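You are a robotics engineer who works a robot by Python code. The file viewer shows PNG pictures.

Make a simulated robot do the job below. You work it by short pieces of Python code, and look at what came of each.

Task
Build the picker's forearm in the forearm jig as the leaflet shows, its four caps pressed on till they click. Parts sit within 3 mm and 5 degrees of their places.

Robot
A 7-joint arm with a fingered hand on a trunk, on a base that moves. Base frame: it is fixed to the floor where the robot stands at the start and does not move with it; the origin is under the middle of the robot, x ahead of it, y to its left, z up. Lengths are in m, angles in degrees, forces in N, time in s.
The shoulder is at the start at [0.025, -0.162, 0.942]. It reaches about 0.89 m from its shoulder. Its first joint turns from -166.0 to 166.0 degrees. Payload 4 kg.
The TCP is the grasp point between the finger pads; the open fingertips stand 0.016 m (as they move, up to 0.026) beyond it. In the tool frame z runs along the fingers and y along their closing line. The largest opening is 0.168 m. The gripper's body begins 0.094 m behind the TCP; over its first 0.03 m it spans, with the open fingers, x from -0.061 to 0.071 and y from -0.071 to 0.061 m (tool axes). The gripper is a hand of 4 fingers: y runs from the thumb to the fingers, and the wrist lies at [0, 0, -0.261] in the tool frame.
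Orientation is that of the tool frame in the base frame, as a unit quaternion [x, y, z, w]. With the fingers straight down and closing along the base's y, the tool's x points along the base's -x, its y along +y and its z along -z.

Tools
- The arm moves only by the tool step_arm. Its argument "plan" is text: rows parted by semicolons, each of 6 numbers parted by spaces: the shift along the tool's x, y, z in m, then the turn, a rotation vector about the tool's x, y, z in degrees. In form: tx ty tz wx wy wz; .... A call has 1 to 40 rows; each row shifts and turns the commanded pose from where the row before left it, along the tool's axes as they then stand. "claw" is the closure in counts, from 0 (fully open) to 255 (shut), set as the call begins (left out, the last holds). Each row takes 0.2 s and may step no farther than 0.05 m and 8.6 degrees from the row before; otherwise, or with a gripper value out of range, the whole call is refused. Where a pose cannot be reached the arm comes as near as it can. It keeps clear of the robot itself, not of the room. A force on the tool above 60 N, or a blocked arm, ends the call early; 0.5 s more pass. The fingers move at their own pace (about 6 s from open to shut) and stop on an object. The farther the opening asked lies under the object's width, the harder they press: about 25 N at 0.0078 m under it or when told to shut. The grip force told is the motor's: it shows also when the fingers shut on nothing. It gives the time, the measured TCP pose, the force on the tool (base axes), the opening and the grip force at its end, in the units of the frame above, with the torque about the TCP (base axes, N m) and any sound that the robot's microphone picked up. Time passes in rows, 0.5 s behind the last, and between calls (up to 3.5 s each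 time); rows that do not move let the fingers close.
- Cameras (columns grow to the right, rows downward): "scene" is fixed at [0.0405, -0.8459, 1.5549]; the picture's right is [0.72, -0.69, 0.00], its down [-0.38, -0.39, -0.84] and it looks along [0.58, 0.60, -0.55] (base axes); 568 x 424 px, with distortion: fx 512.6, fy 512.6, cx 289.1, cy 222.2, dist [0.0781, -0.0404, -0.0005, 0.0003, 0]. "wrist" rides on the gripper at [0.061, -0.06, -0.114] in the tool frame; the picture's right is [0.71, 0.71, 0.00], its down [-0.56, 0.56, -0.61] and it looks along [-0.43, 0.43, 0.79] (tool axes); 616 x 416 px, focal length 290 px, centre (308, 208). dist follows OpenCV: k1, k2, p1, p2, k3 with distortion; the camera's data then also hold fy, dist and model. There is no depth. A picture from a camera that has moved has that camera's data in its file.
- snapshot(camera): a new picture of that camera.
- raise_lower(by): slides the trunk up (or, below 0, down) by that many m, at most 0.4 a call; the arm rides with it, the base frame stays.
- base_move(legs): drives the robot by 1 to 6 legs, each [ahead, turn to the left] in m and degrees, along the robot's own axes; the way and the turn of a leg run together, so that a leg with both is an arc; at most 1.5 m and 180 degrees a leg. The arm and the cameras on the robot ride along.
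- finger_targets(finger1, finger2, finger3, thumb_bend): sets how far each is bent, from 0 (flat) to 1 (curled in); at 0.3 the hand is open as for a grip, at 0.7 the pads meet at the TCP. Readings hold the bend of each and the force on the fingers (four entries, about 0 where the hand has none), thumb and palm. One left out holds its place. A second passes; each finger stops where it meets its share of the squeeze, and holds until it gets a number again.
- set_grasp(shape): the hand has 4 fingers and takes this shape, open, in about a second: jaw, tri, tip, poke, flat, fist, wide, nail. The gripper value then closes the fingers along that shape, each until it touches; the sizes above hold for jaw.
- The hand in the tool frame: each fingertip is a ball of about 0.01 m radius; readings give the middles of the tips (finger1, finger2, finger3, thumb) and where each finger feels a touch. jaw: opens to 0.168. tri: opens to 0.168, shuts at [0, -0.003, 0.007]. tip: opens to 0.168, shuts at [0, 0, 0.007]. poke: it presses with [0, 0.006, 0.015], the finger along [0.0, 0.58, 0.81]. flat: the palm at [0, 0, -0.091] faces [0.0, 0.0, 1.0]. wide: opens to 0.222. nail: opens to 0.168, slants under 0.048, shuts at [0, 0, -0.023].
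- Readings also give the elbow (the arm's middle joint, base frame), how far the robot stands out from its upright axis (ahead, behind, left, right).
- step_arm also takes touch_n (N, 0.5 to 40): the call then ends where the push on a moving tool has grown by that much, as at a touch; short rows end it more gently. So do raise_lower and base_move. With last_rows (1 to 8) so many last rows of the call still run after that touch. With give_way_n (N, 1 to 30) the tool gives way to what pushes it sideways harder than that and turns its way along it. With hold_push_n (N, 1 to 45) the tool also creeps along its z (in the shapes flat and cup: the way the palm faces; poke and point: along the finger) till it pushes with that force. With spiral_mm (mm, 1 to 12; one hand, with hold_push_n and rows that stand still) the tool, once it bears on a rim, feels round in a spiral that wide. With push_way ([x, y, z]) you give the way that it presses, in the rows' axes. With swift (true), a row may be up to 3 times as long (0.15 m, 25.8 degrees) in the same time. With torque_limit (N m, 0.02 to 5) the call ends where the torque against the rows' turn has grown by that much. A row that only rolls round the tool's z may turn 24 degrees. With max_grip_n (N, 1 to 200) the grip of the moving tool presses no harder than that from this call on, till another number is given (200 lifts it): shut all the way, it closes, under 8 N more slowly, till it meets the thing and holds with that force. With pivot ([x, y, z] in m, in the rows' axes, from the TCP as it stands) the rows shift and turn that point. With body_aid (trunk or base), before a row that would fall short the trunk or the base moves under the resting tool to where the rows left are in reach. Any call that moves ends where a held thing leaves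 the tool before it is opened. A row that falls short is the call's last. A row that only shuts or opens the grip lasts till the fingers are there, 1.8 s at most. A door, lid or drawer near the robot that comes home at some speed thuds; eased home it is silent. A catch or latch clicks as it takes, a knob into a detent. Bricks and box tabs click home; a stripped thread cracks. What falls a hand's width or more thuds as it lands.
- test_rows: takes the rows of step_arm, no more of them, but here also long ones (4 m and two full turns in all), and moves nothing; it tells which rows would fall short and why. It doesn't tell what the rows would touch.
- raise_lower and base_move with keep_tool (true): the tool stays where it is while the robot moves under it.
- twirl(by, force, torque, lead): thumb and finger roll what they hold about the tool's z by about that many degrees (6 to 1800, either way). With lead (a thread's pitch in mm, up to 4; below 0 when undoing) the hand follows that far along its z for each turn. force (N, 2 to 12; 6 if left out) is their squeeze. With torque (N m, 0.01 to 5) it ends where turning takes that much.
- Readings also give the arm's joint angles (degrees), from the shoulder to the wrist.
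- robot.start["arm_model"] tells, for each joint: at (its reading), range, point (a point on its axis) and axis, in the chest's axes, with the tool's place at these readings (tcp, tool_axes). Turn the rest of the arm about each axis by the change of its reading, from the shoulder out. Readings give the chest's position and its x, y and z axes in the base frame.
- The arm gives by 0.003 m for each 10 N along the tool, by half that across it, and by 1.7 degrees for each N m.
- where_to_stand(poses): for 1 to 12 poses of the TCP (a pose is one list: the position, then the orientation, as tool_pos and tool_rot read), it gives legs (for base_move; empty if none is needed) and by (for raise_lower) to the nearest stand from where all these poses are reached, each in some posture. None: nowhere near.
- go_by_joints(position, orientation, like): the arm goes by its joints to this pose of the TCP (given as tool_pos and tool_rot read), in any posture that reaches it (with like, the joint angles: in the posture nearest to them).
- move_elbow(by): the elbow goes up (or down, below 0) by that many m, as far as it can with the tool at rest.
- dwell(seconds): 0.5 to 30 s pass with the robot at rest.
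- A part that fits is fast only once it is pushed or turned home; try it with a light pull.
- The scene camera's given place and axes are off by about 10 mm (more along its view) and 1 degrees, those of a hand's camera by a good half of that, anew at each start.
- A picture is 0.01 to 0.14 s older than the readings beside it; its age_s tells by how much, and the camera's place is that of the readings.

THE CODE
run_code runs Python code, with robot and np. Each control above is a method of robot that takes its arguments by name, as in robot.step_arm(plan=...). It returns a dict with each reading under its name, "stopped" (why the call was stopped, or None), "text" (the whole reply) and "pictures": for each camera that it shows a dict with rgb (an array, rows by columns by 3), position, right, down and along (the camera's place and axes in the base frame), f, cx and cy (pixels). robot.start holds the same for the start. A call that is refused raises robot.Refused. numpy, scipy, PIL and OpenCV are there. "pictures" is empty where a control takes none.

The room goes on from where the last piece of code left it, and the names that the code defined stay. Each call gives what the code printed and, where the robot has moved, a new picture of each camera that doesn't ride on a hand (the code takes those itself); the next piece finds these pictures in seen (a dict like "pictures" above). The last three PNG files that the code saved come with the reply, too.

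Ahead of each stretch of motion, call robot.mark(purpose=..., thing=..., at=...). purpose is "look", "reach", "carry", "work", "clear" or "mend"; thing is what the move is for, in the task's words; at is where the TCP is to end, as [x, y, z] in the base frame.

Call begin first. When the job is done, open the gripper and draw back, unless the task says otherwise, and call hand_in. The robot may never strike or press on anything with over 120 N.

Request:
begin()

```text
The code runs in /workdir/runs/start0.
t: 0.0
tool_pos: [0.1992, -0.3222, 1.0562]
tool_rot: [0.0, 1.0, 0.001, 0.0]
ft_force: [-0.3, -0.1, 0.5]
moment: [-0.02, 0.0, 0.0]
finger_gap: 0.1678
grip_force: 0.1
shape: jaw
bend: [0.3, 0.3, 0.3, 0.3]
finger forces: [0.1, 0.0, 0.0, 0.0, 0.1, 0.0]
fingertips: [[0.0932, -0.0001, 0.0066], [0.0006, 0.0927, 0.0068], [-0.0931, 0.0003, 0.0071], [-0.0006, -0.0928, 0.0065]]
joint angles: [102.1, -51.3, -17.7, 107.7, -26.2, 90.0, -114.5]
elbow: [-0.0015, -0.1255, 1.2837]
trunk travel left (down, up): [-0.506, 0.084]
robot x, y, heading: [0.0004, 0.0002, 0.3]
stands out: [0.303, 0.255, 0.267, 0.427]
chest position: [0.0003, -0.0006, 1.0221]
chest axes: [[1.0, 0.0, 0.0], [0.0, 1.0, 0.0001], [0.0, -0.0001, 1.0]]
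at 0 s; pictures: scene
```

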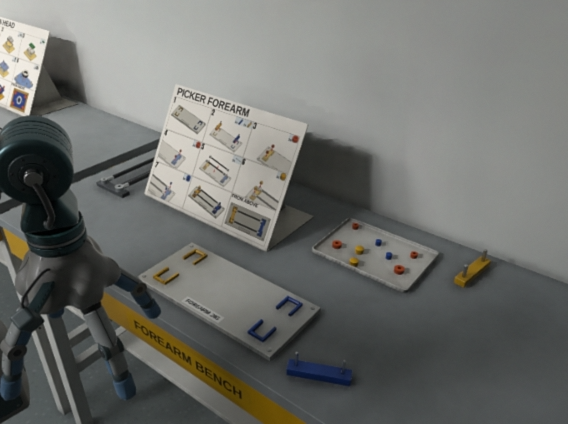

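```python
from PIL import Image
import cv2
print(robot.start.keys())
print(robot.start['arm_model'])
p=robot.start['pictures']['scene']
print({k:v for k,v in p.items() if k!='rgb'})
def save(img,name,scale=1,box=None):
    im=Image.fromarray(img)
    if box: im=im.crop(box)
    im=im.resize((int(im.width*scale),int(im.height*scale)),Image.LANCZOS)
    im.save(name)
save(p['rgb'],'a.png',6,(135,75,315,255))
save(p['rgb'],'b.png',2.5)
r=robot.snapshot(camera='wrist')
print(r['text'])
w=r['pictures']['wrist']
print({k:v for k,v in w.items() if k!='rgb'})
save(w['rgb'],'c.png',2)
```

```text
dict_keys(['stopped', 'text', 't', 'tool_pos', 'tool_rot', 'ft_force', 'moment', 'finger_gap', 'grip_force', 'shape', 'bend', 'finger forces', 'fingertips', 'joint angles', 'elbow', 'trunk travel left (down, up)', 'robot x, y, heading', 'stands out', 'chest position', 'chest axes', 'pictures', 'arm_model'])
{'at': [102.06, -51.31, -17.73, 107.73, -26.22, 90.0, -114.53], 'range': [[-164.0, 164.0], [-135.0, 135.0], [-84.0, 118.0], [2.0, 147.0], [-84.0, 84.0], [-115.0, 115.0], [-172.0, 172.0]], 'point': [[0.06, 0.0001, -0.1597], [0.0254, -0.1623, -0.0797], [0.0254, -0.1623, 0.0001], [-0.0035, -0.1269, 0.2608], [0.1303, -0.2907, 0.2968], [0.1985, -0.3218, 0.2968], [0.1985, -0.3218, 0.2268]], 'axis': [[0.0, -0.0001, -1.0], [0.0, -0.0001, -1.0], [0.7744, 0.6327, -0.0001], [0.7744, 0.6327, -0.0001], [-0.0001, 0.0, -1.0], [0.4151, 0.9098, -0.0001], [0.0, -0.0001, -1.0]], 'slides': [False, False, False, False, False, False, False], 'tcp': [0.1985, -0.3218, 0.036], 'tool_axes': [[-1.0, 0.0, 0.0], [0.0, 1.0, -0.0001], [0.0, -0.0001, -1.0]]}
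{'position': array([ 0.0405, -0.8459,  1.5549]), 'right': array([ 0.7191, -0.6949,  0.    ]), 'down': array([-0.3815, -0.3948, -0.8358]), 'along': array([ 0.5808,  0.601 , -0.549 ]), 'f': 512.6, 'cx': 289.1, 'cy': 222.2, 'fy': 512.6, 'dist': array([ 0.0781, -0.0404, -0.0005,  0.0003,  0.    ]), 'model': 'radial', 'age_s': 0.102}
taken
{'position': array([ 0.1378, -0.3828,  1.1701]), 'right': array([-7.078e-01,  7.064e-01, -1.000e-04]), 'down': array([0.5569, 0.558 , 0.6153]), 'along': array([ 0.4347,  0.4354, -0.7883]), 'f': 289.5, 'cx': 308.0, 'cy': 208.0, 'age_s': 0.036}
at 0 s; pictures: a.png, b.png, c.png
```

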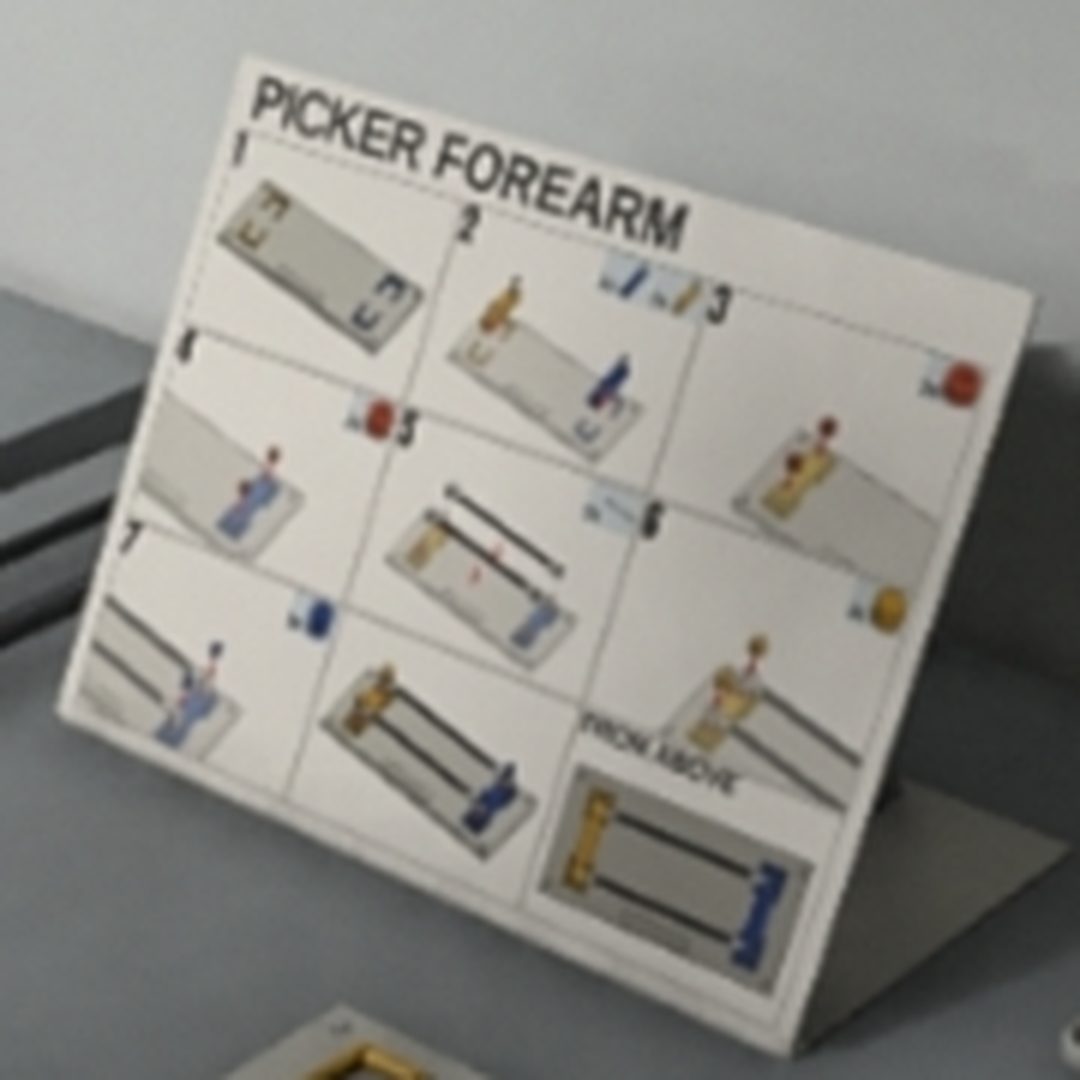

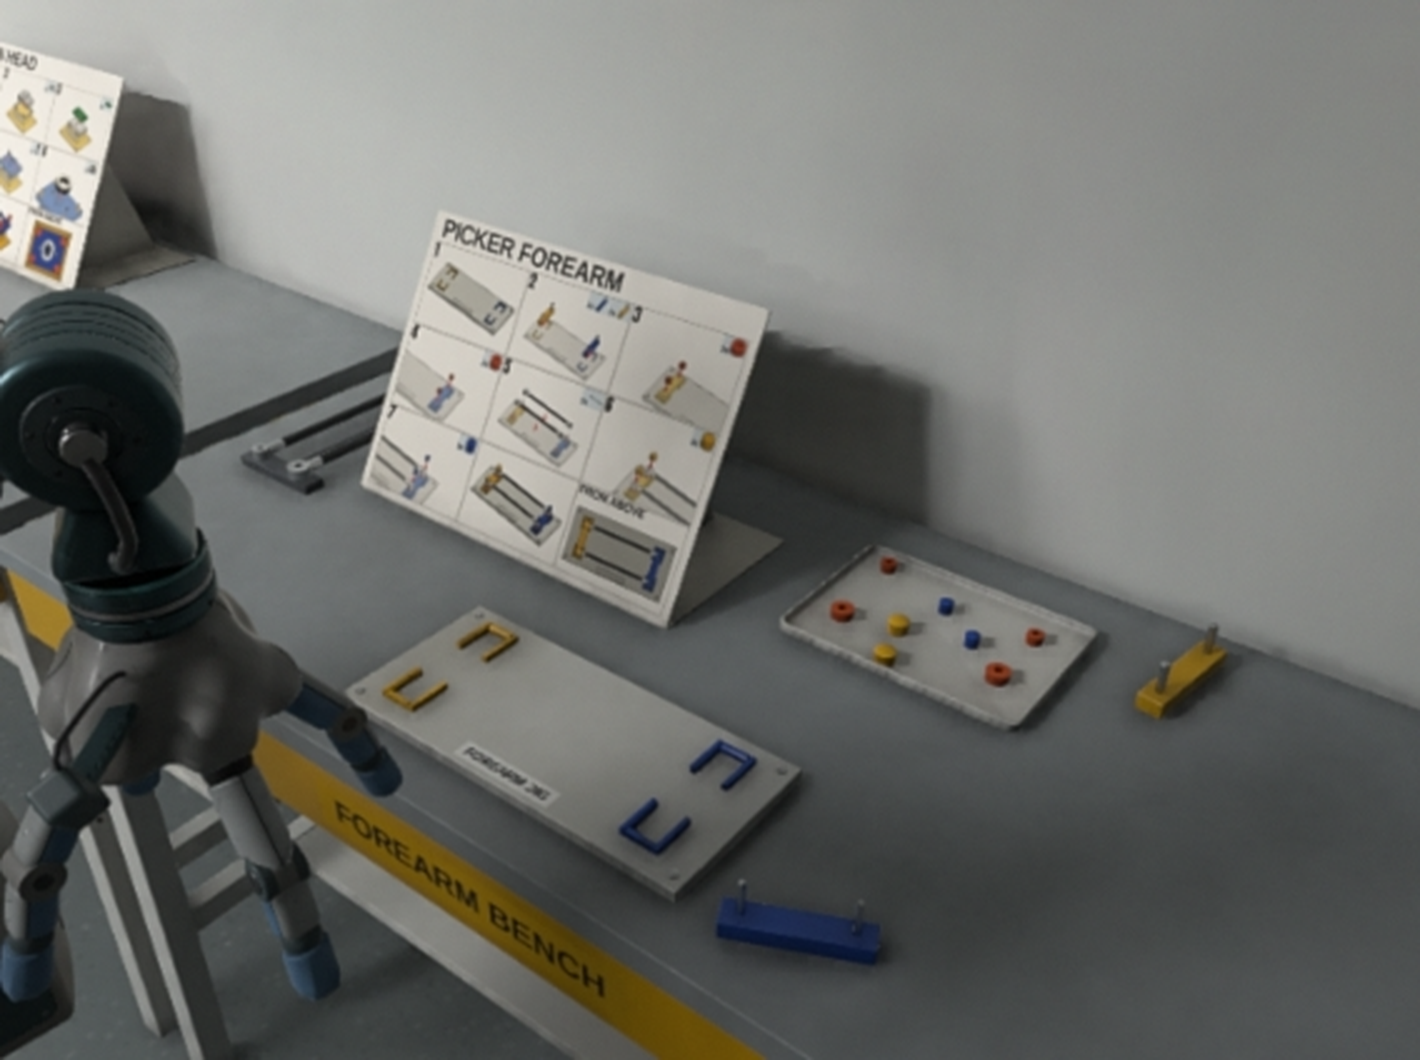

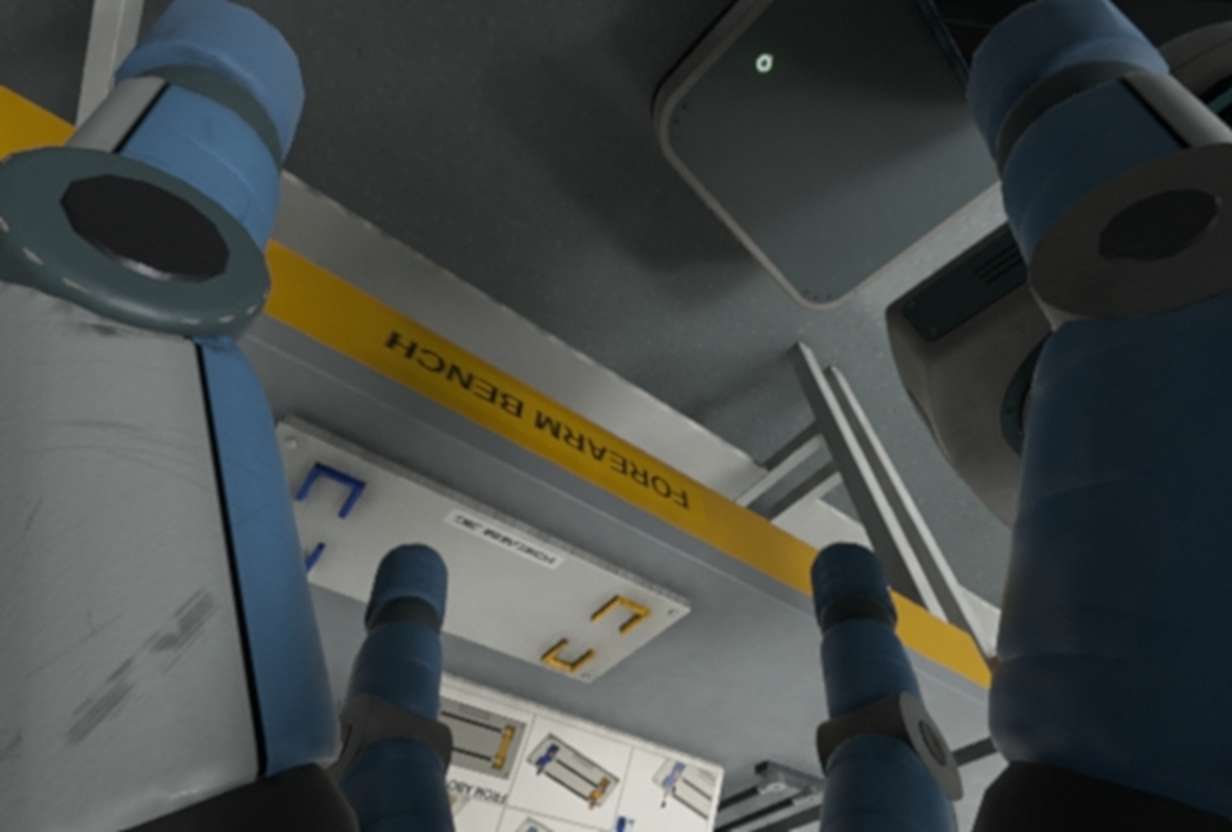

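```python
def avg(cam,n=8):
    ps=[robot.snapshot(camera=cam)['pictures'][cam] for i in range(n)]
    q=dict(ps[-1]); q['rgb']=np.clip(np.mean([x['rgb'].astype(float) for x in ps],0)+.5,0,255).astype(np.uint8)
    return q
import time
t0=time.time()
S0=avg('scene',16); W0=avg('wrist',8)
print(time.time()-t0)
def ray(p,u,v):
    K=np.array([[p['f'],0,p['cx']],[0,p.get('fy',p['f']),p['cy']],[0,0,1.]])
    d=np.array(p.get('dist',np.zeros(5)),float)
    x,y=cv2.undistortPoints(np.array([[[u,v]]],float),K,d)[0,0]
    r=x*np.array(p['right'])+y*np.array(p['down'])+np.array(p['along'])
    return np.array(p['position']),r/np.linalg.norm(r)
def onz(p,u,v,z):
    o,r=ray(p,u,v); return o+r*(z-o[2])/r[2]
def proj(p,X):
    d=np.atleast_2d(np.array(X,float))-p['position']
    c=np.stack([d@p['right'],d@p['down'],d@p['along']],1)
    K=np.array([[p['f'],0,p['cx']],[0,p.get('fy',p['f']),p['cy']],[0,0,1.]])
    return np.squeeze(cv2.projectPoints(c,np.zeros(3),np.zeros(3),K,np.array(p.get('dist',np.zeros(5)),float))[0])
def tri(obs):
    A=np.zeros((3,3));b=np.zeros(3);rs=[]
    for p,u,v in obs:
        o,r=ray(p,u,v);M=np.eye(3)-np.outer(r,r);A+=M;b+=M@o;rs.append((o,M))
    X=np.linalg.solve(A,b)
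    return X,[float(np.linalg.norm(M@(X-o))) for o,M in rs]
np.set_printoptions(precision=4,suppress=True)
print(tri([(S0,347/2.5,692/2.5),(W0,690/2,606/2)]))
print(tri([(S0,480/2.5,606/2.5),(W0,590/2,683/2)]))
print(tri([(S0,675/2.5,889/2.5),(W0,284/2,422/2)]))
# rectify leaflet
src=np.float32([[245/6+135,57/6+75],[1035/6+135,293/6+75],[793/6+135,1056/6+75],[55/6+135,715/6+75]])-0.5
dst=np.float32([[0,0],[1400,0],[1400,1050],[0,1050]])
H=cv2.getPerspectiveTransform(src,dst)
im=cv2.warpPerspective(S0['rgb'],H,(1400,1050),flags=cv2.INTER_LANCZOS4)
save(im,'a.png')
save(S0['rgb'],'b.png',7,(300,200,500,310))
save(S0['rgb'],'c.png',10,(70,120,190,220))
```

```text
5.941913366317749
(array([ 0.3847, -0.0523,  0.8937]), [0.0023114062556972253, 0.0023114062556973338])
(array([ 0.5306, -0.0262,  0.8937]), [0.0033223531548445943, 0.0033223531548446958])
(array([ 0.4531, -0.372 ,  0.8714]), [0.006124290266787915, 0.006124290266787782])
at 0 s; pictures: a.png, b.png, c.png
```

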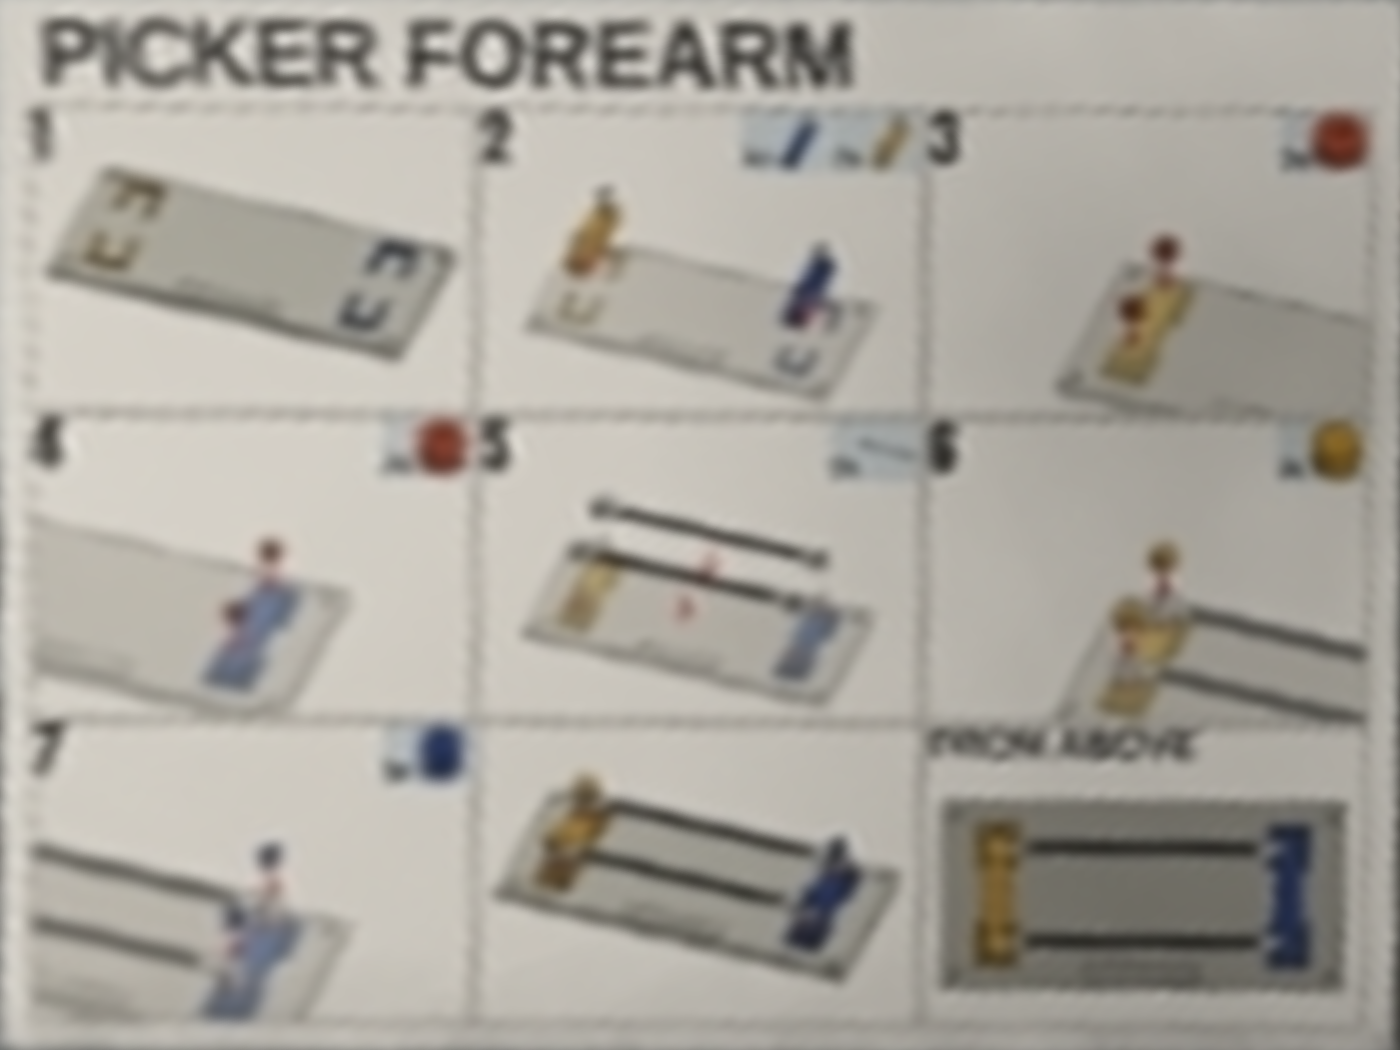

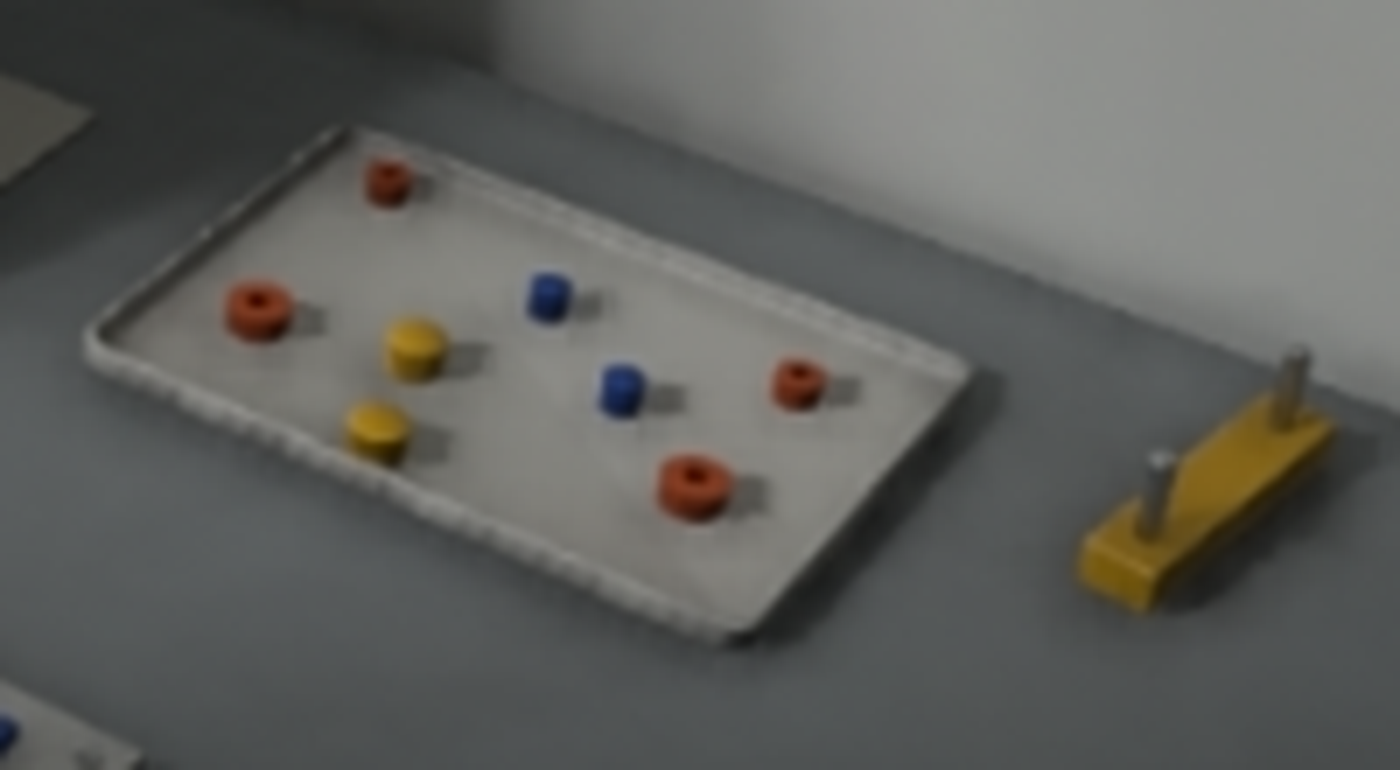

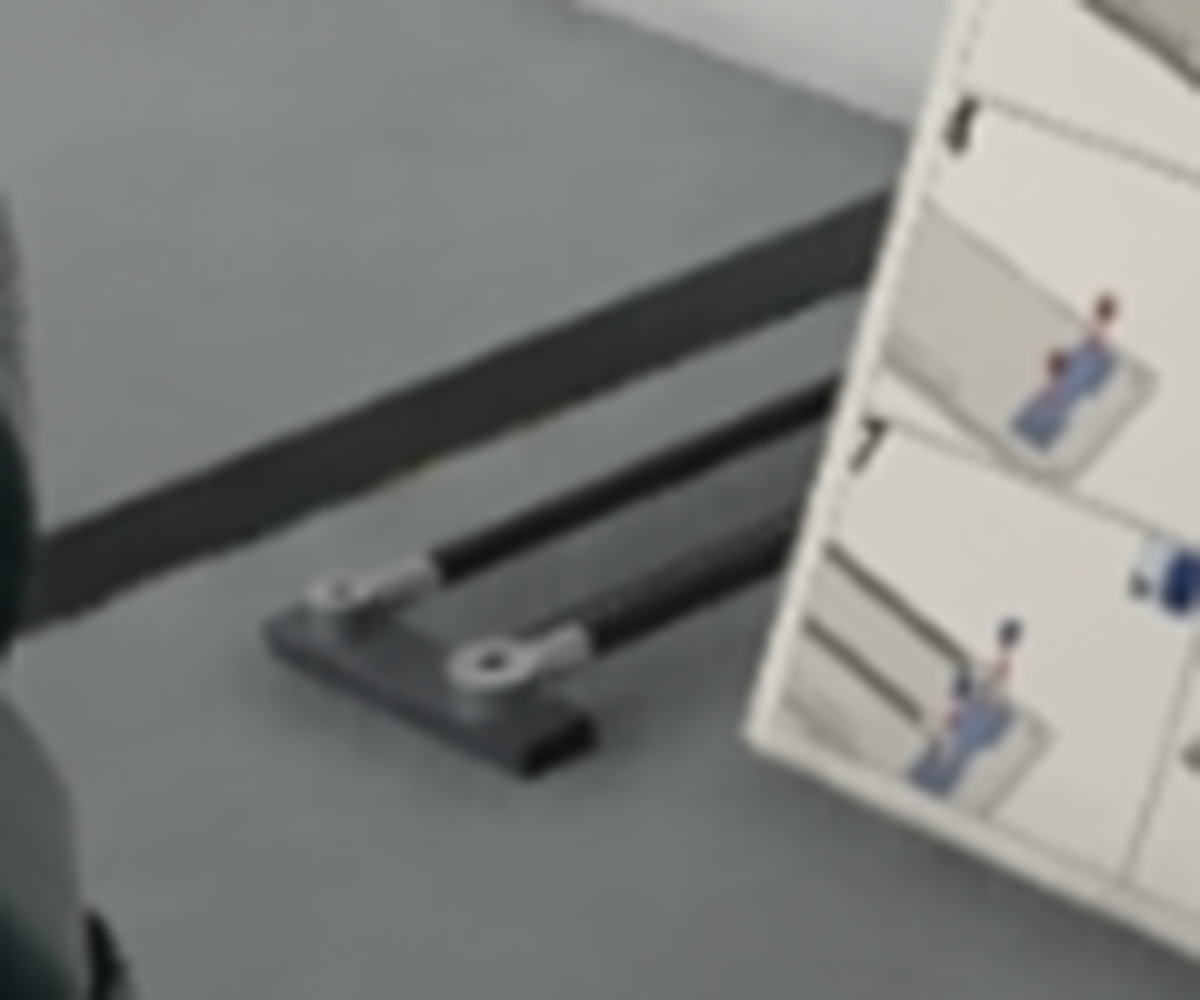

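```python
def ortho(p,z,x0,x1,y0,y1,res=0.001,grid=0.05):
    xs=np.arange(x1,x0,-res); ys=np.arange(y1,y0,-res)
    X,Y=np.meshgrid(xs,ys,indexing='ij')
    uv=proj(p,np.stack([X.ravel(),Y.ravel(),np.full(X.size,z)],1)).reshape(X.shape+(2,)).astype(np.float32)
    im=cv2.remap(p['rgb'],uv[...,0],uv[...,1],cv2.INTER_CUBIC)
    if grid:
        ov=im.copy()
        for gx in np.arange(np.ceil(x0/grid)*grid,x1,grid):
            r=int(round((x1-gx)/res)); cv2.line(ov,(0,r),(im.shape[1],r),(0,255,0),1); cv2.putText(im,'%.3f'%gx,(2,r-2),0,.4,(255,255,0))
        for gy in np.arange(np.ceil(y0/grid)*grid,y1,grid):
            c=int(round((y1-gy)/res)); cv2.line(ov,(c,0),(c,im.shape[0]),(0,255,0),1); cv2.putText(im,'%.3f'%gy,(c+2,12),0,.4,(255,255,0))
        im=cv2.addWeighted(im,.8,ov,.2,0)
    return im
save(ortho(S0,0.875,0.2,1.0,-0.7,0.6,0.001,0.1),'a.png')
save(ortho(W0,0.875,0.2,1.0,-0.7,0.6,0.001,0.1),'b.png')
```

```text
at 0 s; pictures: a.png, b.png
```

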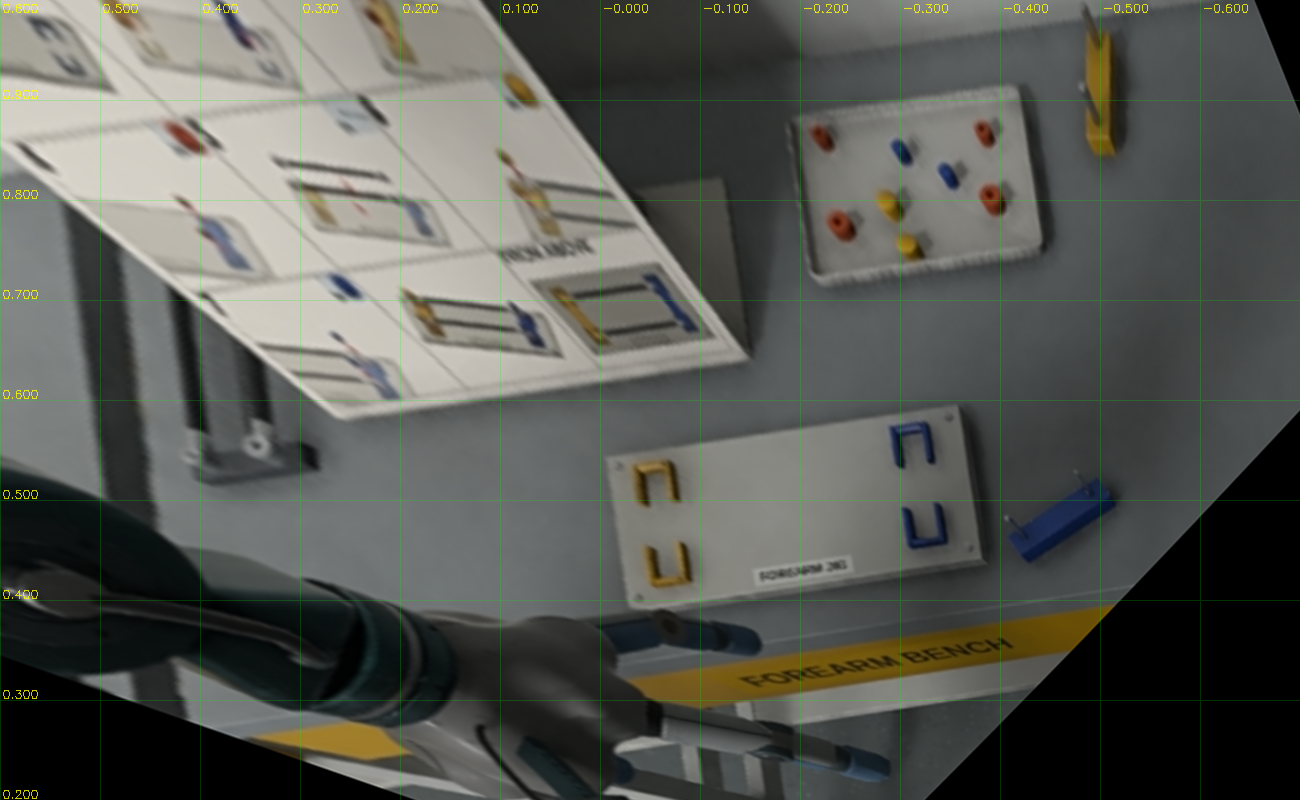

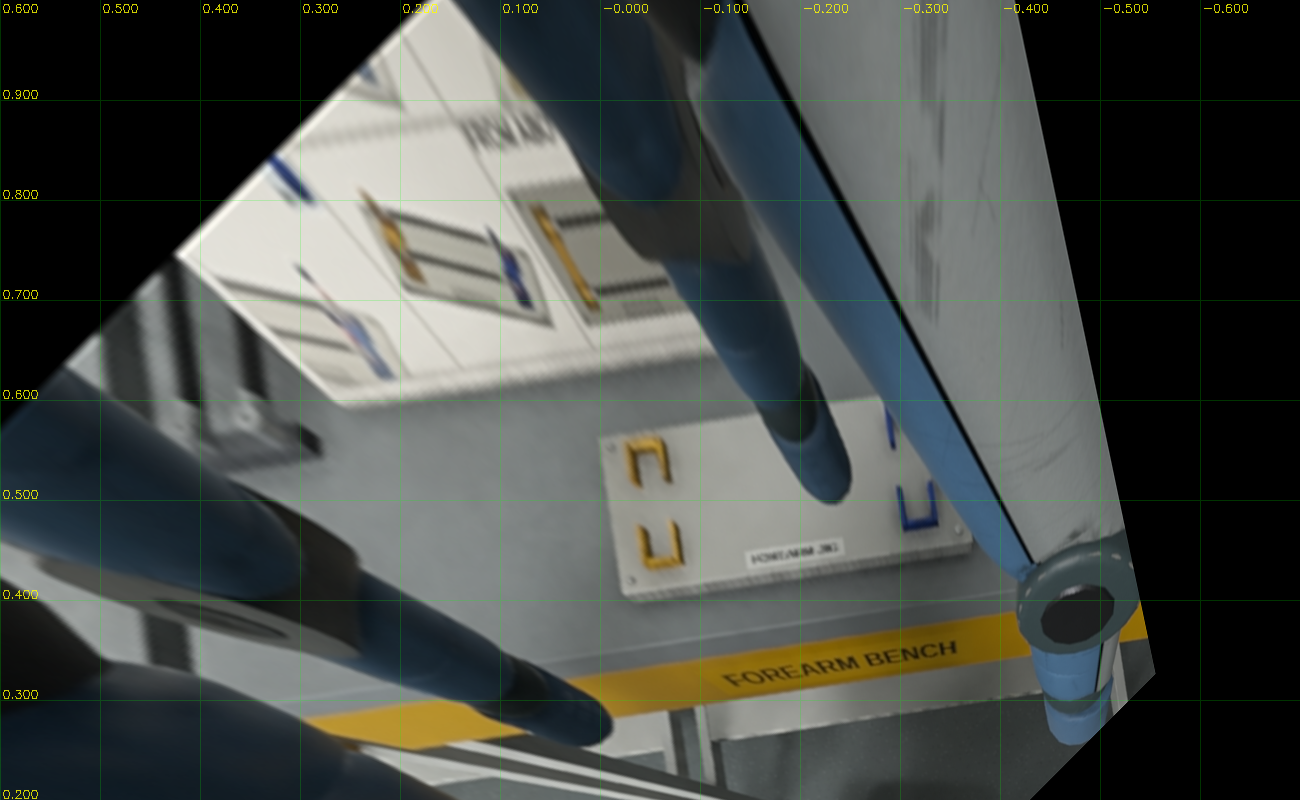

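```python
from scipy.spatial.transform import Rotation as Rot
def Rdown(yaw):  # yaw: turn about base z from the start attitude (tool y along base y at yaw 0)
    return Rot.from_euler('z',yaw,degrees=True)*Rot.from_quat([0,1,0,0])
def pose(p,yaw): return list(map(float,p))+list(map(float,Rdown(yaw).as_quat()))
P=dict(blue=([0.475,-0.465,0.895],-60),yel=([0.90,-0.50,0.895],2),jb=([0.51,-0.32,0.905],8.5),jy=([0.475,-0.065,0.905],8.5),
 t1=([0.86,-0.225,0.89],8.5),t2=([0.865,-0.39,0.89],8.5),r1=([0.67,0.35,0.91],8.5),r2=([0.66,0.41,0.91],8.5))
for ks in [['blue'],['blue','jb'],['yel'],['t1','t2'],['yel','jy'],['yel','jy','jb','t1','t2'],['blue','yel','jy','jb','t1','t2'],['r1','r2'],['r1','r2','jy','jb'],list(P)]:
    try:
        r=robot.where_to_stand(poses=[pose(*P[k]) for k in ks]); print(ks,r['text'])
    except Exception as e: print(ks,e)
```

```text
['blue'] legs: [[0.0, -45.0], [0.1061, 0.0], [0.0, 45.0]]
by: 0.0
['blue', 'jb'] legs: [[0.0, -45.0], [0.1061, 0.0], [0.0, 45.0]]
by: 0.0
['yel'] legs: [[0.0, -39.8], [0.5858, 0.0], [0.0, 69.8]]
by: -0.2
['t1', 't2'] legs: [[0.0, -33.7], [0.5408, 0.0], [0.0, 63.7]]
by: -0.2
['yel', 'jy'] legs: [[0.0, -63.4], [0.5031, 0.0], [0.0, 153.4]]
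by: 0.0
['yel', 'jy', 'jb', 't1', 't2'] legs: [[0.0, -59.0], [0.4373, 0.0], [0.0, 149.0]]
by: 0.0
['blue', 'yel', 'jy', 'jb', 't1', 't2'] legs: None
by: None
['r1', 'r2'] legs: [[0.0, 71.6], [0.2372, 0.0], [0.0, 18.4]]
by: 0.0
['r1', 'r2', 'jy', 'jb'] legs: [[0.0, 26.6], [0.1677, 0.0], [0.0, 63.4]]
by: 0.0
['blue', 'yel', 'jb', 'jy', 't1', 't2', 'r1', 'r2'] legs: None
by: None
at 0 s; pictures: scene
```

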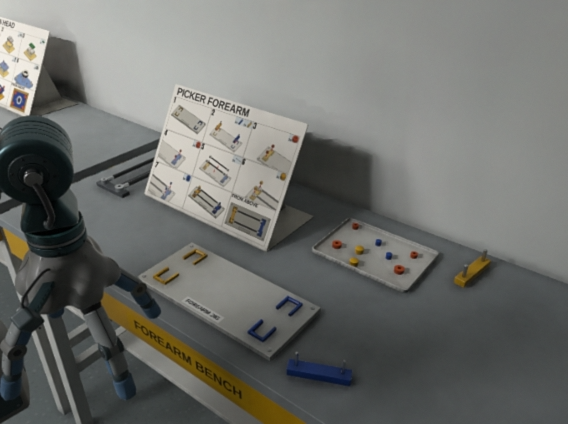

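```python
g=lambda im,gm=0.6:(255*(im/255.)**gm).astype(np.uint8)
save(g(S0['rgb']),'a.png',4,(0,190,330,424))
save(g(W0['rgb']),'b.png',3,(110,0,540,416))
AM=robot.start['arm_model']
q0=np.array(AM['at']);PT=np.array(AM['point']);AX=np.array(AM['axis']);AX/=np.linalg.norm(AX,axis=1)[:,None];RG=np.array(AM['range'])
def fk(q,pts=False):
    R=np.eye(3);t=np.zeros(3);out=[]
    for i in range(7):
        out.append(R@PT[i]+t)
        Ri=Rot.from_rotvec(AX[i]*np.radians(q[i]-q0[i])).as_matrix()
        t=R@(PT[i]-Ri@PT[i])+t;R=R@Ri
    p=R@np.array(AM['tcp'])+t; Rt=R@np.array(AM['tool_axes']).T
    return (p,Rt,np.array(out)) if pts else (p,Rt)
print(fk(np.zeros(7),True))
```

```text
(array([0.2259, 0.0003, 0.8096]), array([[-0.    , -1.    ,  0.    ],
       [ 1.    , -0.    ,  0.0002],
       [-0.0002,  0.    ,  1.    ]]), array([[ 0.06  ,  0.0001, -0.1597],
       [ 0.2261,  0.0002, -0.0797],
       [ 0.2261,  0.0002,  0.0001],
       [ 0.2619,  0.0002,  0.2623],
       [ 0.226 ,  0.0002,  0.4738],
       [ 0.226 ,  0.0003,  0.5488],
       [ 0.226 ,  0.0003,  0.6188]]))
at 0 s; pictures: a.png, b.png
```

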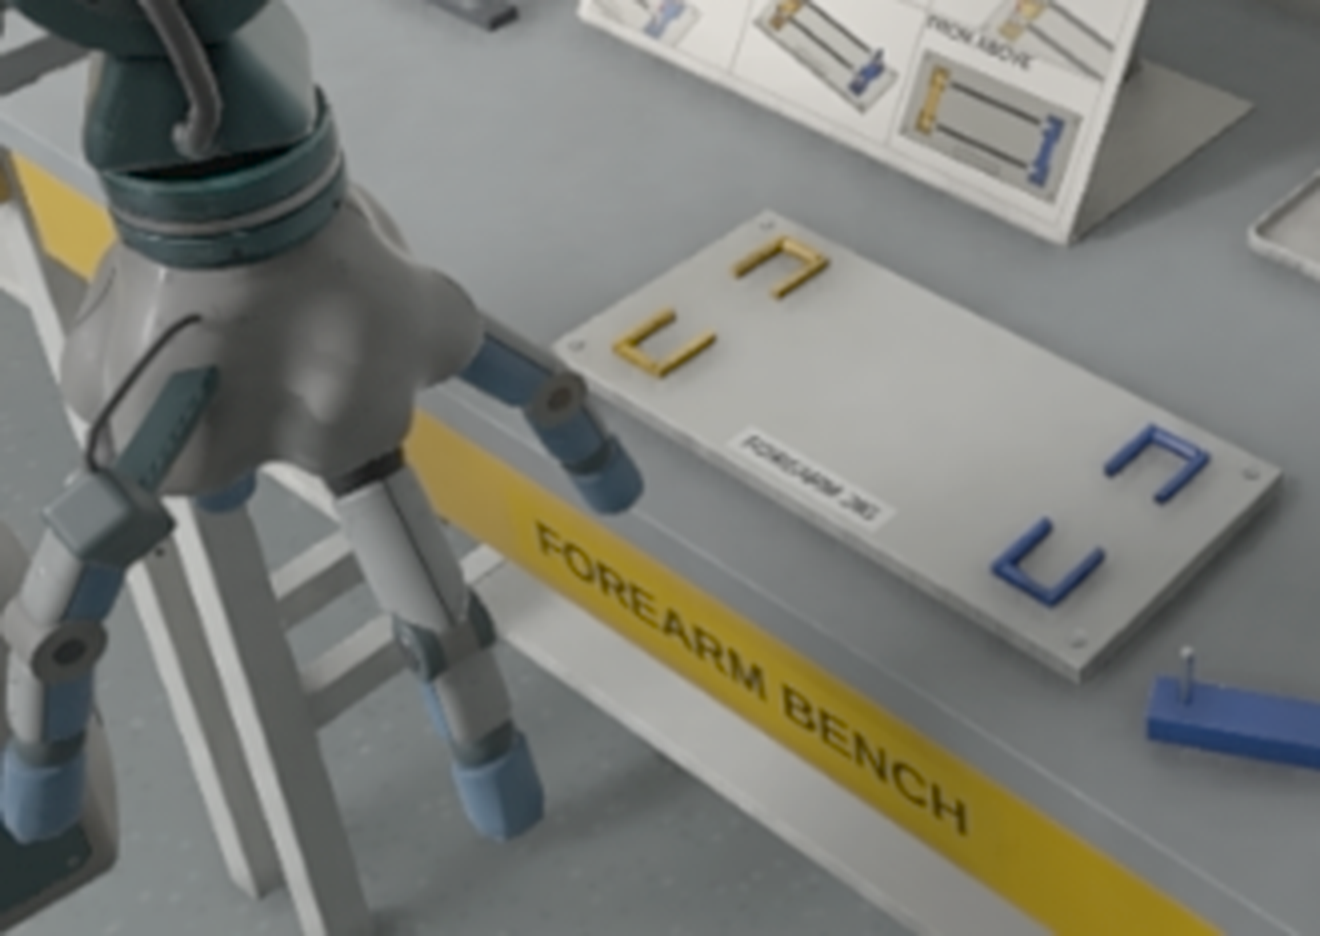

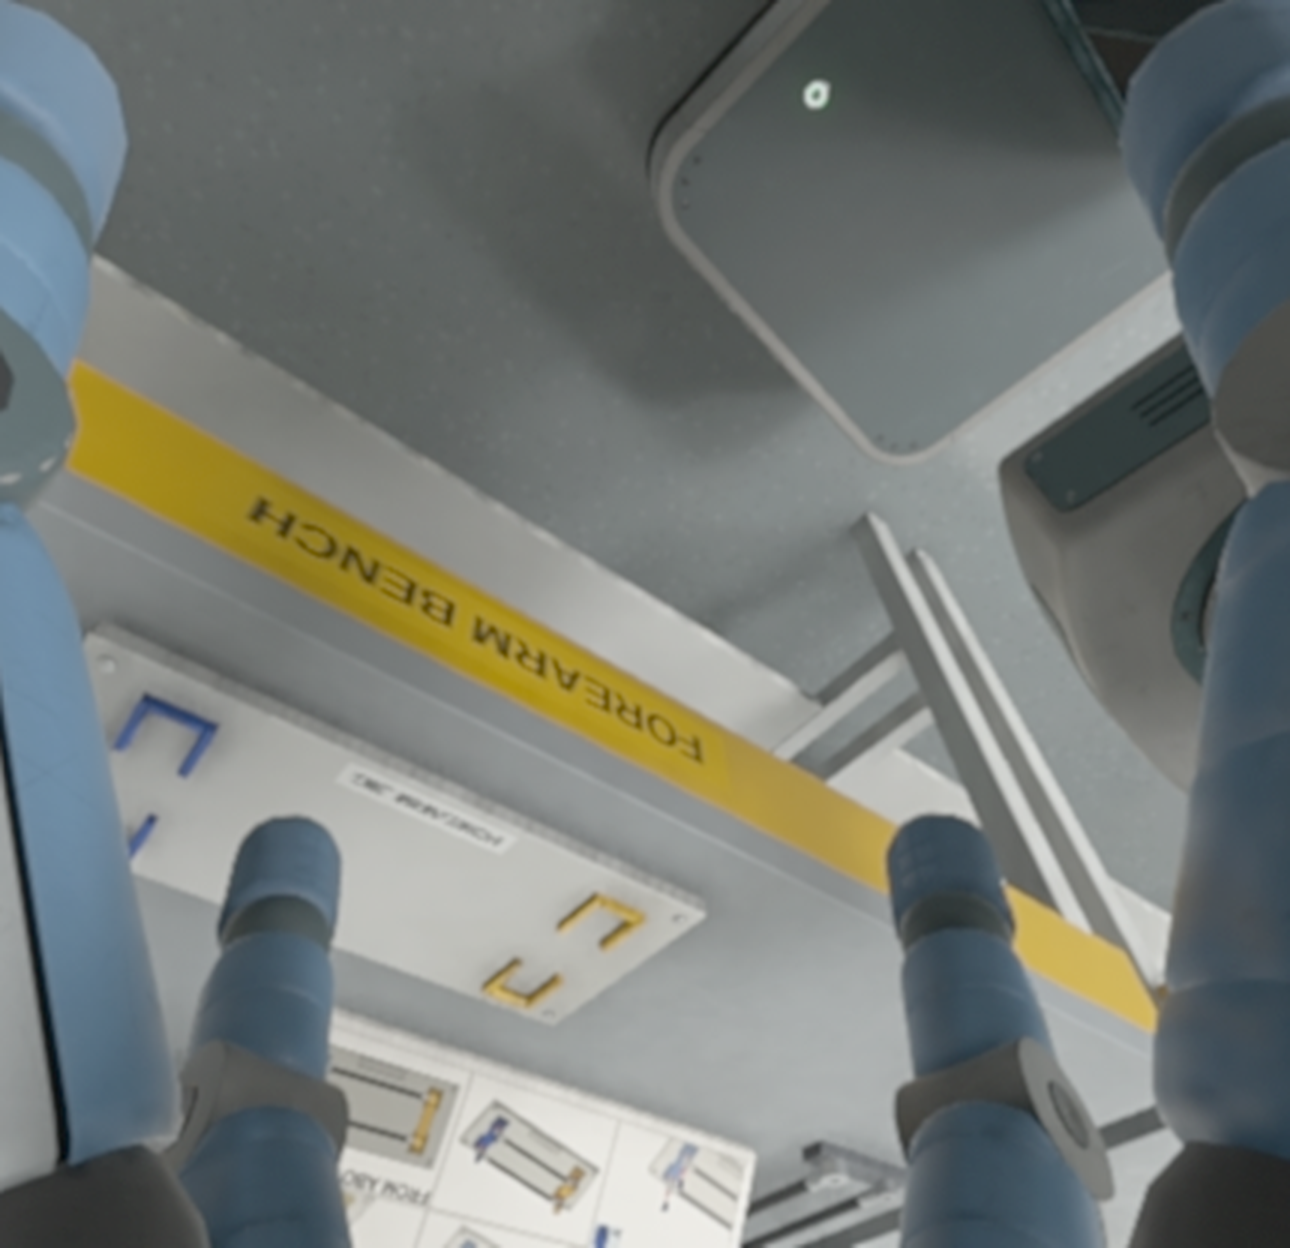

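```python
sa=lambda x,y:(S0,x/4-.5,190+y/4-.5)
wb=lambda x,y:(W0,110+x/3-.5,y/3-.5)
print('trunk',tri([sa(112,865),wb(1000,470)]))
print('foot2',tri([sa(258,897),wb(920,552)]), onz(*wb(920,552),0),onz(*wb(872,515),0))
print('shelf corner',tri([sa(455,600),wb(818,705)]))
print('F',tri([sa(537,522),wb(701,765)]),'H',tri([sa(968,845),wb(260,497)]))
def plane(a,b):
    o,r1=ray(*a);o,r2=ray(*b);n=np.cross(r1,r2);n/=np.linalg.norm(n);return n,n@o
def line(p1,p2,ys):
    return np.array([np.linalg.solve(np.array([p1[0],p2[0],[0,1,0]]),[p1[1],p2[1],y]) for y in ys])
print('shelf',line(plane(sa(510,655),sa(910,930)),plane(wb(100,255),wb(815,700)),[-.4,0,.4]))
print('edge',line(plane(sa(650,525),sa(1290,930)),plane(wb(45,507),wb(890,930)),[-.6,-.4,0,.4]))
print('yellow low',line(plane(sa(500,565),sa(1050,930)),plane(wb(80,360),wb(890,825)),[-.6,-.4,0,.4]))
for z in(.15,.2,.25): print(z,onz(*wb(650,170),z),onz(*wb(900,462),z),onz(*wb(760,360),z),onz(*wb(1045,5),z),onz(*wb(1115,135),z))
print('right leg',[onz(W0,60,0,z) for z in (0,.2,.4,.6)],[onz(W0,45,60,z) for z in (0,.2,.4,.6)])
```

```text
trunk (array([ 0.1346, -0.0404,  0.7127]), [0.006788751163560916, 0.006788751163560952])
foot2 (array([0.2903, 0.5044, 0.0265]), [0.014883863083930263, 0.01488386308393013]) [0.3092 0.5251 0.    ] [0.3248 0.4129 0.    ]
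shelf corner (array([0.3751, 0.1433, 0.5853]), [0.006714385249990232, 0.0067143852499903])
F (array([ 0.3353, -0.1076,  0.8519]), [0.005608891493093301, 0.005608891493093269]) H (array([ 0.4033, -0.3513,  0.7818]), [0.009409376759205905, 0.009409376759206004])
shelf [[ 0.3804 -0.4     0.7284]
 [ 0.1687  0.      1.011 ]
 [-0.0431  0.4     1.2936]]
edge [[ 0.396  -0.6     0.9225]
 [ 0.3598 -0.4     0.9291]
 [ 0.2876  0.      0.9422]
 [ 0.2153  0.4     0.9553]]
yellow low [[ 0.3825 -0.6     0.8557]
 [ 0.3276 -0.4     0.8939]
 [ 0.2179  0.      0.9703]
 [ 0.1082  0.4     1.0467]]
0.15 [ 0.228 -0.211  0.15 ] [0.23   0.2693 0.15  ] [0.274  0.0337 0.15  ] [-0.1359 -0.0486  0.15  ] [-0.1345  0.1047  0.15  ]
0.2 [ 0.2236 -0.2195  0.2   ] [0.2255 0.2374 0.2   ] [0.2674 0.0132 0.2   ] [-0.1225 -0.0649  0.2   ] [-0.1211  0.0808  0.2   ]
0.25 [ 0.2191 -0.2279  0.25  ] [0.2209 0.2054 0.25  ] [ 0.2607 -0.0072  0.25  ] [-0.1091 -0.0813  0.25  ] [-0.1078  0.0569  0.25  ]
right leg [array([ 0.7474, -0.9255,  0.    ]), array([ 0.6432, -0.8328,  0.2   ]), array([ 0.539, -0.74 ,  0.4  ]), array([ 0.4348, -0.6472,  0.6   ])] [array([ 0.9792, -0.9044,  0.    ]), array([ 0.8354, -0.8153,  0.2   ]), array([ 0.6916, -0.7261,  0.4   ]), array([ 0.5478, -0.6369,  0.6   ])]
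at 0 s; pictures: none, as the robot has not moved
```

```python
cur=robot.start
def rows_between(p0,R0,poses):
    rows=[];p=np.array(p0,float);R=R0
    for p1,R1 in poses:
        t=R.inv().apply(np.array(p1)-p);w=(R.inv()*R1).as_rotvec(degrees=True)
        rows.append(list(t)+list(w));p=np.array(p1,float);R=R1
    return rows
def fmt(rows): return '; '.join(' '.join('%.5f'%v for v in r) for r in rows)
BA=8.5
nv=np.array([np.cos(np.radians(BA)),np.sin(np.radians(BA)),0]);lv=np.array([-nv[1],nv[0],0])
def virt(n,l,head,up,seq):
    c=n*nv+l*lv; Rb=Rot.from_euler('z',head,degrees=True)
    ps=[(Rb.inv().apply(np.array(p)-c)-[0,0,up],Rb.inv()*Rdown(y)) for p,y in seq]
    r=robot.test_rows(plan=fmt(rows_between(cur['tool_pos'],Rot.from_quat(cur['tool_rot']),ps)))
    return r['text']
print(virt(0,0,0,0,[P['blue']]))
for d in (0.6,0.65,0.7,0.74,0.77):
    print(d,virt(0,0,0,0.084,[([d,0,0.89],0)]))
```

```text
every row is in reach
fingertips at the last pose, as now bent (base frame): [[0.428, -0.384, 0.89], [0.555, -0.419, 0.89], [0.521, -0.546, 0.89], [0.394, -0.512, 0.89]]
0.6 every row is in reach
fingertips at the last pose, as now bent (base frame): [[0.506, 0.0, 0.8], [0.599, 0.093, 0.8], [0.692, 0.0, 0.8], [0.599, -0.093, 0.8]]
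0.65 every row is in reach
fingertips at the last pose, as now bent (base frame): [[0.556, 0.0, 0.8], [0.649, 0.093, 0.8], [0.742, 0.0, 0.8], [0.649, -0.093, 0.8]]
0.7 every row is in reach
fingertips at the last pose, as now bent (base frame): [[0.606, 0.0, 0.8], [0.699, 0.093, 0.8], [0.792, 0.0, 0.8], [0.699, -0.093, 0.8]]
0.74 every row is in reach
fingertips at the last pose, as now bent (base frame): [[0.646, 0.0, 0.8], [0.739, 0.093, 0.8], [0.832, 0.0, 0.8], [0.739, -0.093, 0.8]]
0.77 every row is in reach
fingertips at the last pose, as now bent (base frame): [[0.676, 0.0, 0.8], [0.769, 0.093, 0.8], [0.862, 0.0, 0.8], [0.769, -0.093, 0.8]]
at 0 s; pictures: scene
```

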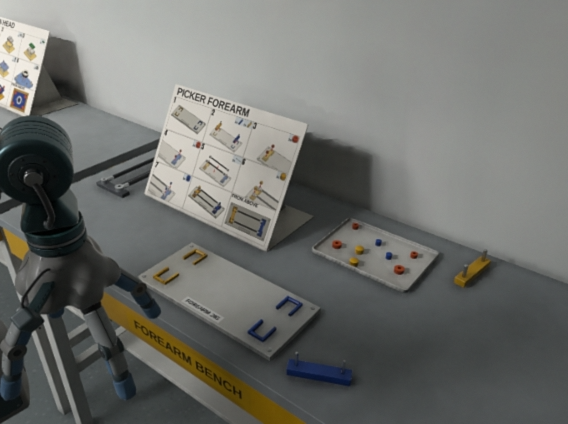

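```python
def upz(k,yaw,h=0.08):
    p=np.array(P[k][0]);return [(p+[0,0,h],yaw),(p,yaw),(p+[0,0,h],yaw)]
for n,l,h in [(0.11,-0.42,8.5),(0.11,-0.40,0)]:
    print(virt(n,l,h,0.08,upz('blue',-58)+upz('jb',8.5)+upz('yel',2)+upz('jy',8.5)))
    for yaw in(8.5,-36.5,-81.5):
        print(yaw,virt(n,l,h,0.08,upz('jy',8.5)+upz('t1',yaw)+upz('jy',yaw)+upz('t2',yaw)+upz('jb',yaw)))
P['c1']=([0.84,-0.31,0.89],0)
print(virt(0.12,-0.10,8.5,0.08,upz('jb',8.5)+upz('r1',8.5)+upz('jy',-81.5)+upz('r2',-171.5)+upz('jy',-81.5)))
print(virt(0.12,-0.10,8.5,0.08,upz('jb',8.5)+upz('c1',-36.5)+upz('jy',-36.5)))
```

```text
every row is in reach
fingertips at the last pose, as now bent (base frame): [[0.256, 0.285, 0.898], [0.349, 0.378, 0.898], [0.442, 0.285, 0.898], [0.349, 0.192, 0.898]]
8.5 would fall short: row 1 (row 1: the arm would meet the robot's body; short by 0.52 m and 0.0 degrees; another posture of the arm reaches the last pose; with body_aid the robot looks for a place from which the rows are in reach)
fingertips at the last pose, as now bent (base frame): [[0.253, 0.028, 0.899], [0.346, 0.121, 0.899], [0.439, 0.028, 0.899], [0.346, -0.065, 0.899]]
-36.5 would fall short: row 1 (row 1: the arm would meet the robot's body; short by 0.52 m and 0.0 degrees; another posture of the arm reaches the last pose; with body_aid the robot looks for a place from which the rows are in reach)
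fingertips at the last pose, as now bent (base frame): [[0.281, 0.094, 0.899], [0.412, 0.094, 0.899], [0.412, -0.038, 0.899], [0.281, -0.038, 0.899]]
-81.5 would fall short: row 1 (row 1: the arm would meet the robot's body; short by 0.52 m and 0.0 degrees; another posture of the arm reaches the last pose; with body_aid the robot looks for a place from which the rows are in reach)
fingertips at the last pose, as now bent (base frame): [[0.346, 0.121, 0.899], [0.439, 0.028, 0.899], [0.346, -0.065, 0.899], [0.253, 0.028, 0.899]]
every row is in reach
fingertips at the last pose, as now bent (base frame): [[0.214, 0.301, 0.898], [0.293, 0.406, 0.898], [0.398, 0.328, 0.898], [0.32, 0.222, 0.898]]
8.5 would fall short: row 1, 2, 3, 4, 5, 6, 7, 8, 9, 10, 11, 12, 13, 14, 15 (row 1: the arm would meet the robot's body; short by 0.541 m and 7.0 degrees; another posture of the arm reaches the last pose; with body_aid the robot looks for a place from which the rows are in reach)
fingertips at the last pose, as now bent (base frame): [[0.249, 0.046, 0.899], [0.328, 0.151, 0.898], [0.433, 0.073, 0.899], [0.355, -0.033, 0.899]]
-36.5 would fall short: row 1, 2, 3, 4, 5, 6, 7, 8, 9, 10, 11, 12, 13, 14, 15 (row 1: the arm would meet the robot's body; short by 0.541 m and 7.0 degrees; another posture of the arm reaches the last pose; with body_aid the robot looks for a place from which the rows are in reach)
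fingertips at the last pose, as now bent (base frame): [[0.266, 0.115, 0.898], [0.397, 0.134, 0.898], [0.416, 0.004, 0.899], [0.286, -0.016, 0.899]]
-81.5 would fall short: row 1, 2, 3, 4, 5, 6, 7, 8, 9, 10, 11, 12, 13, 14, 15 (row 1: the arm would meet the robot's body; short by 0.541 m and 7.0 degrees; another posture of the arm reaches the last pose; with body_aid the robot looks for a place from which the rows are in reach)
fingertips at the last pose, as now bent (base frame): [[0.328, 0.151, 0.898], [0.433, 0.073, 0.899], [0.355, -0.033, 0.899], [0.249, 0.046, 0.899]]
every row is in reach
fingertips at the last pose, as now bent (base frame): [[0.339, 0.058, 0.899], [0.432, -0.035, 0.899], [0.339, -0.128, 0.899], [0.246, -0.035, 0.899]]
every row is in reach
fingertips at the last pose, as now bent (base frame): [[0.274, 0.031, 0.899], [0.405, 0.031, 0.899], [0.405, -0.1, 0.899], [0.274, -0.1, 0.899]]
at 0 s; pictures: scene
```

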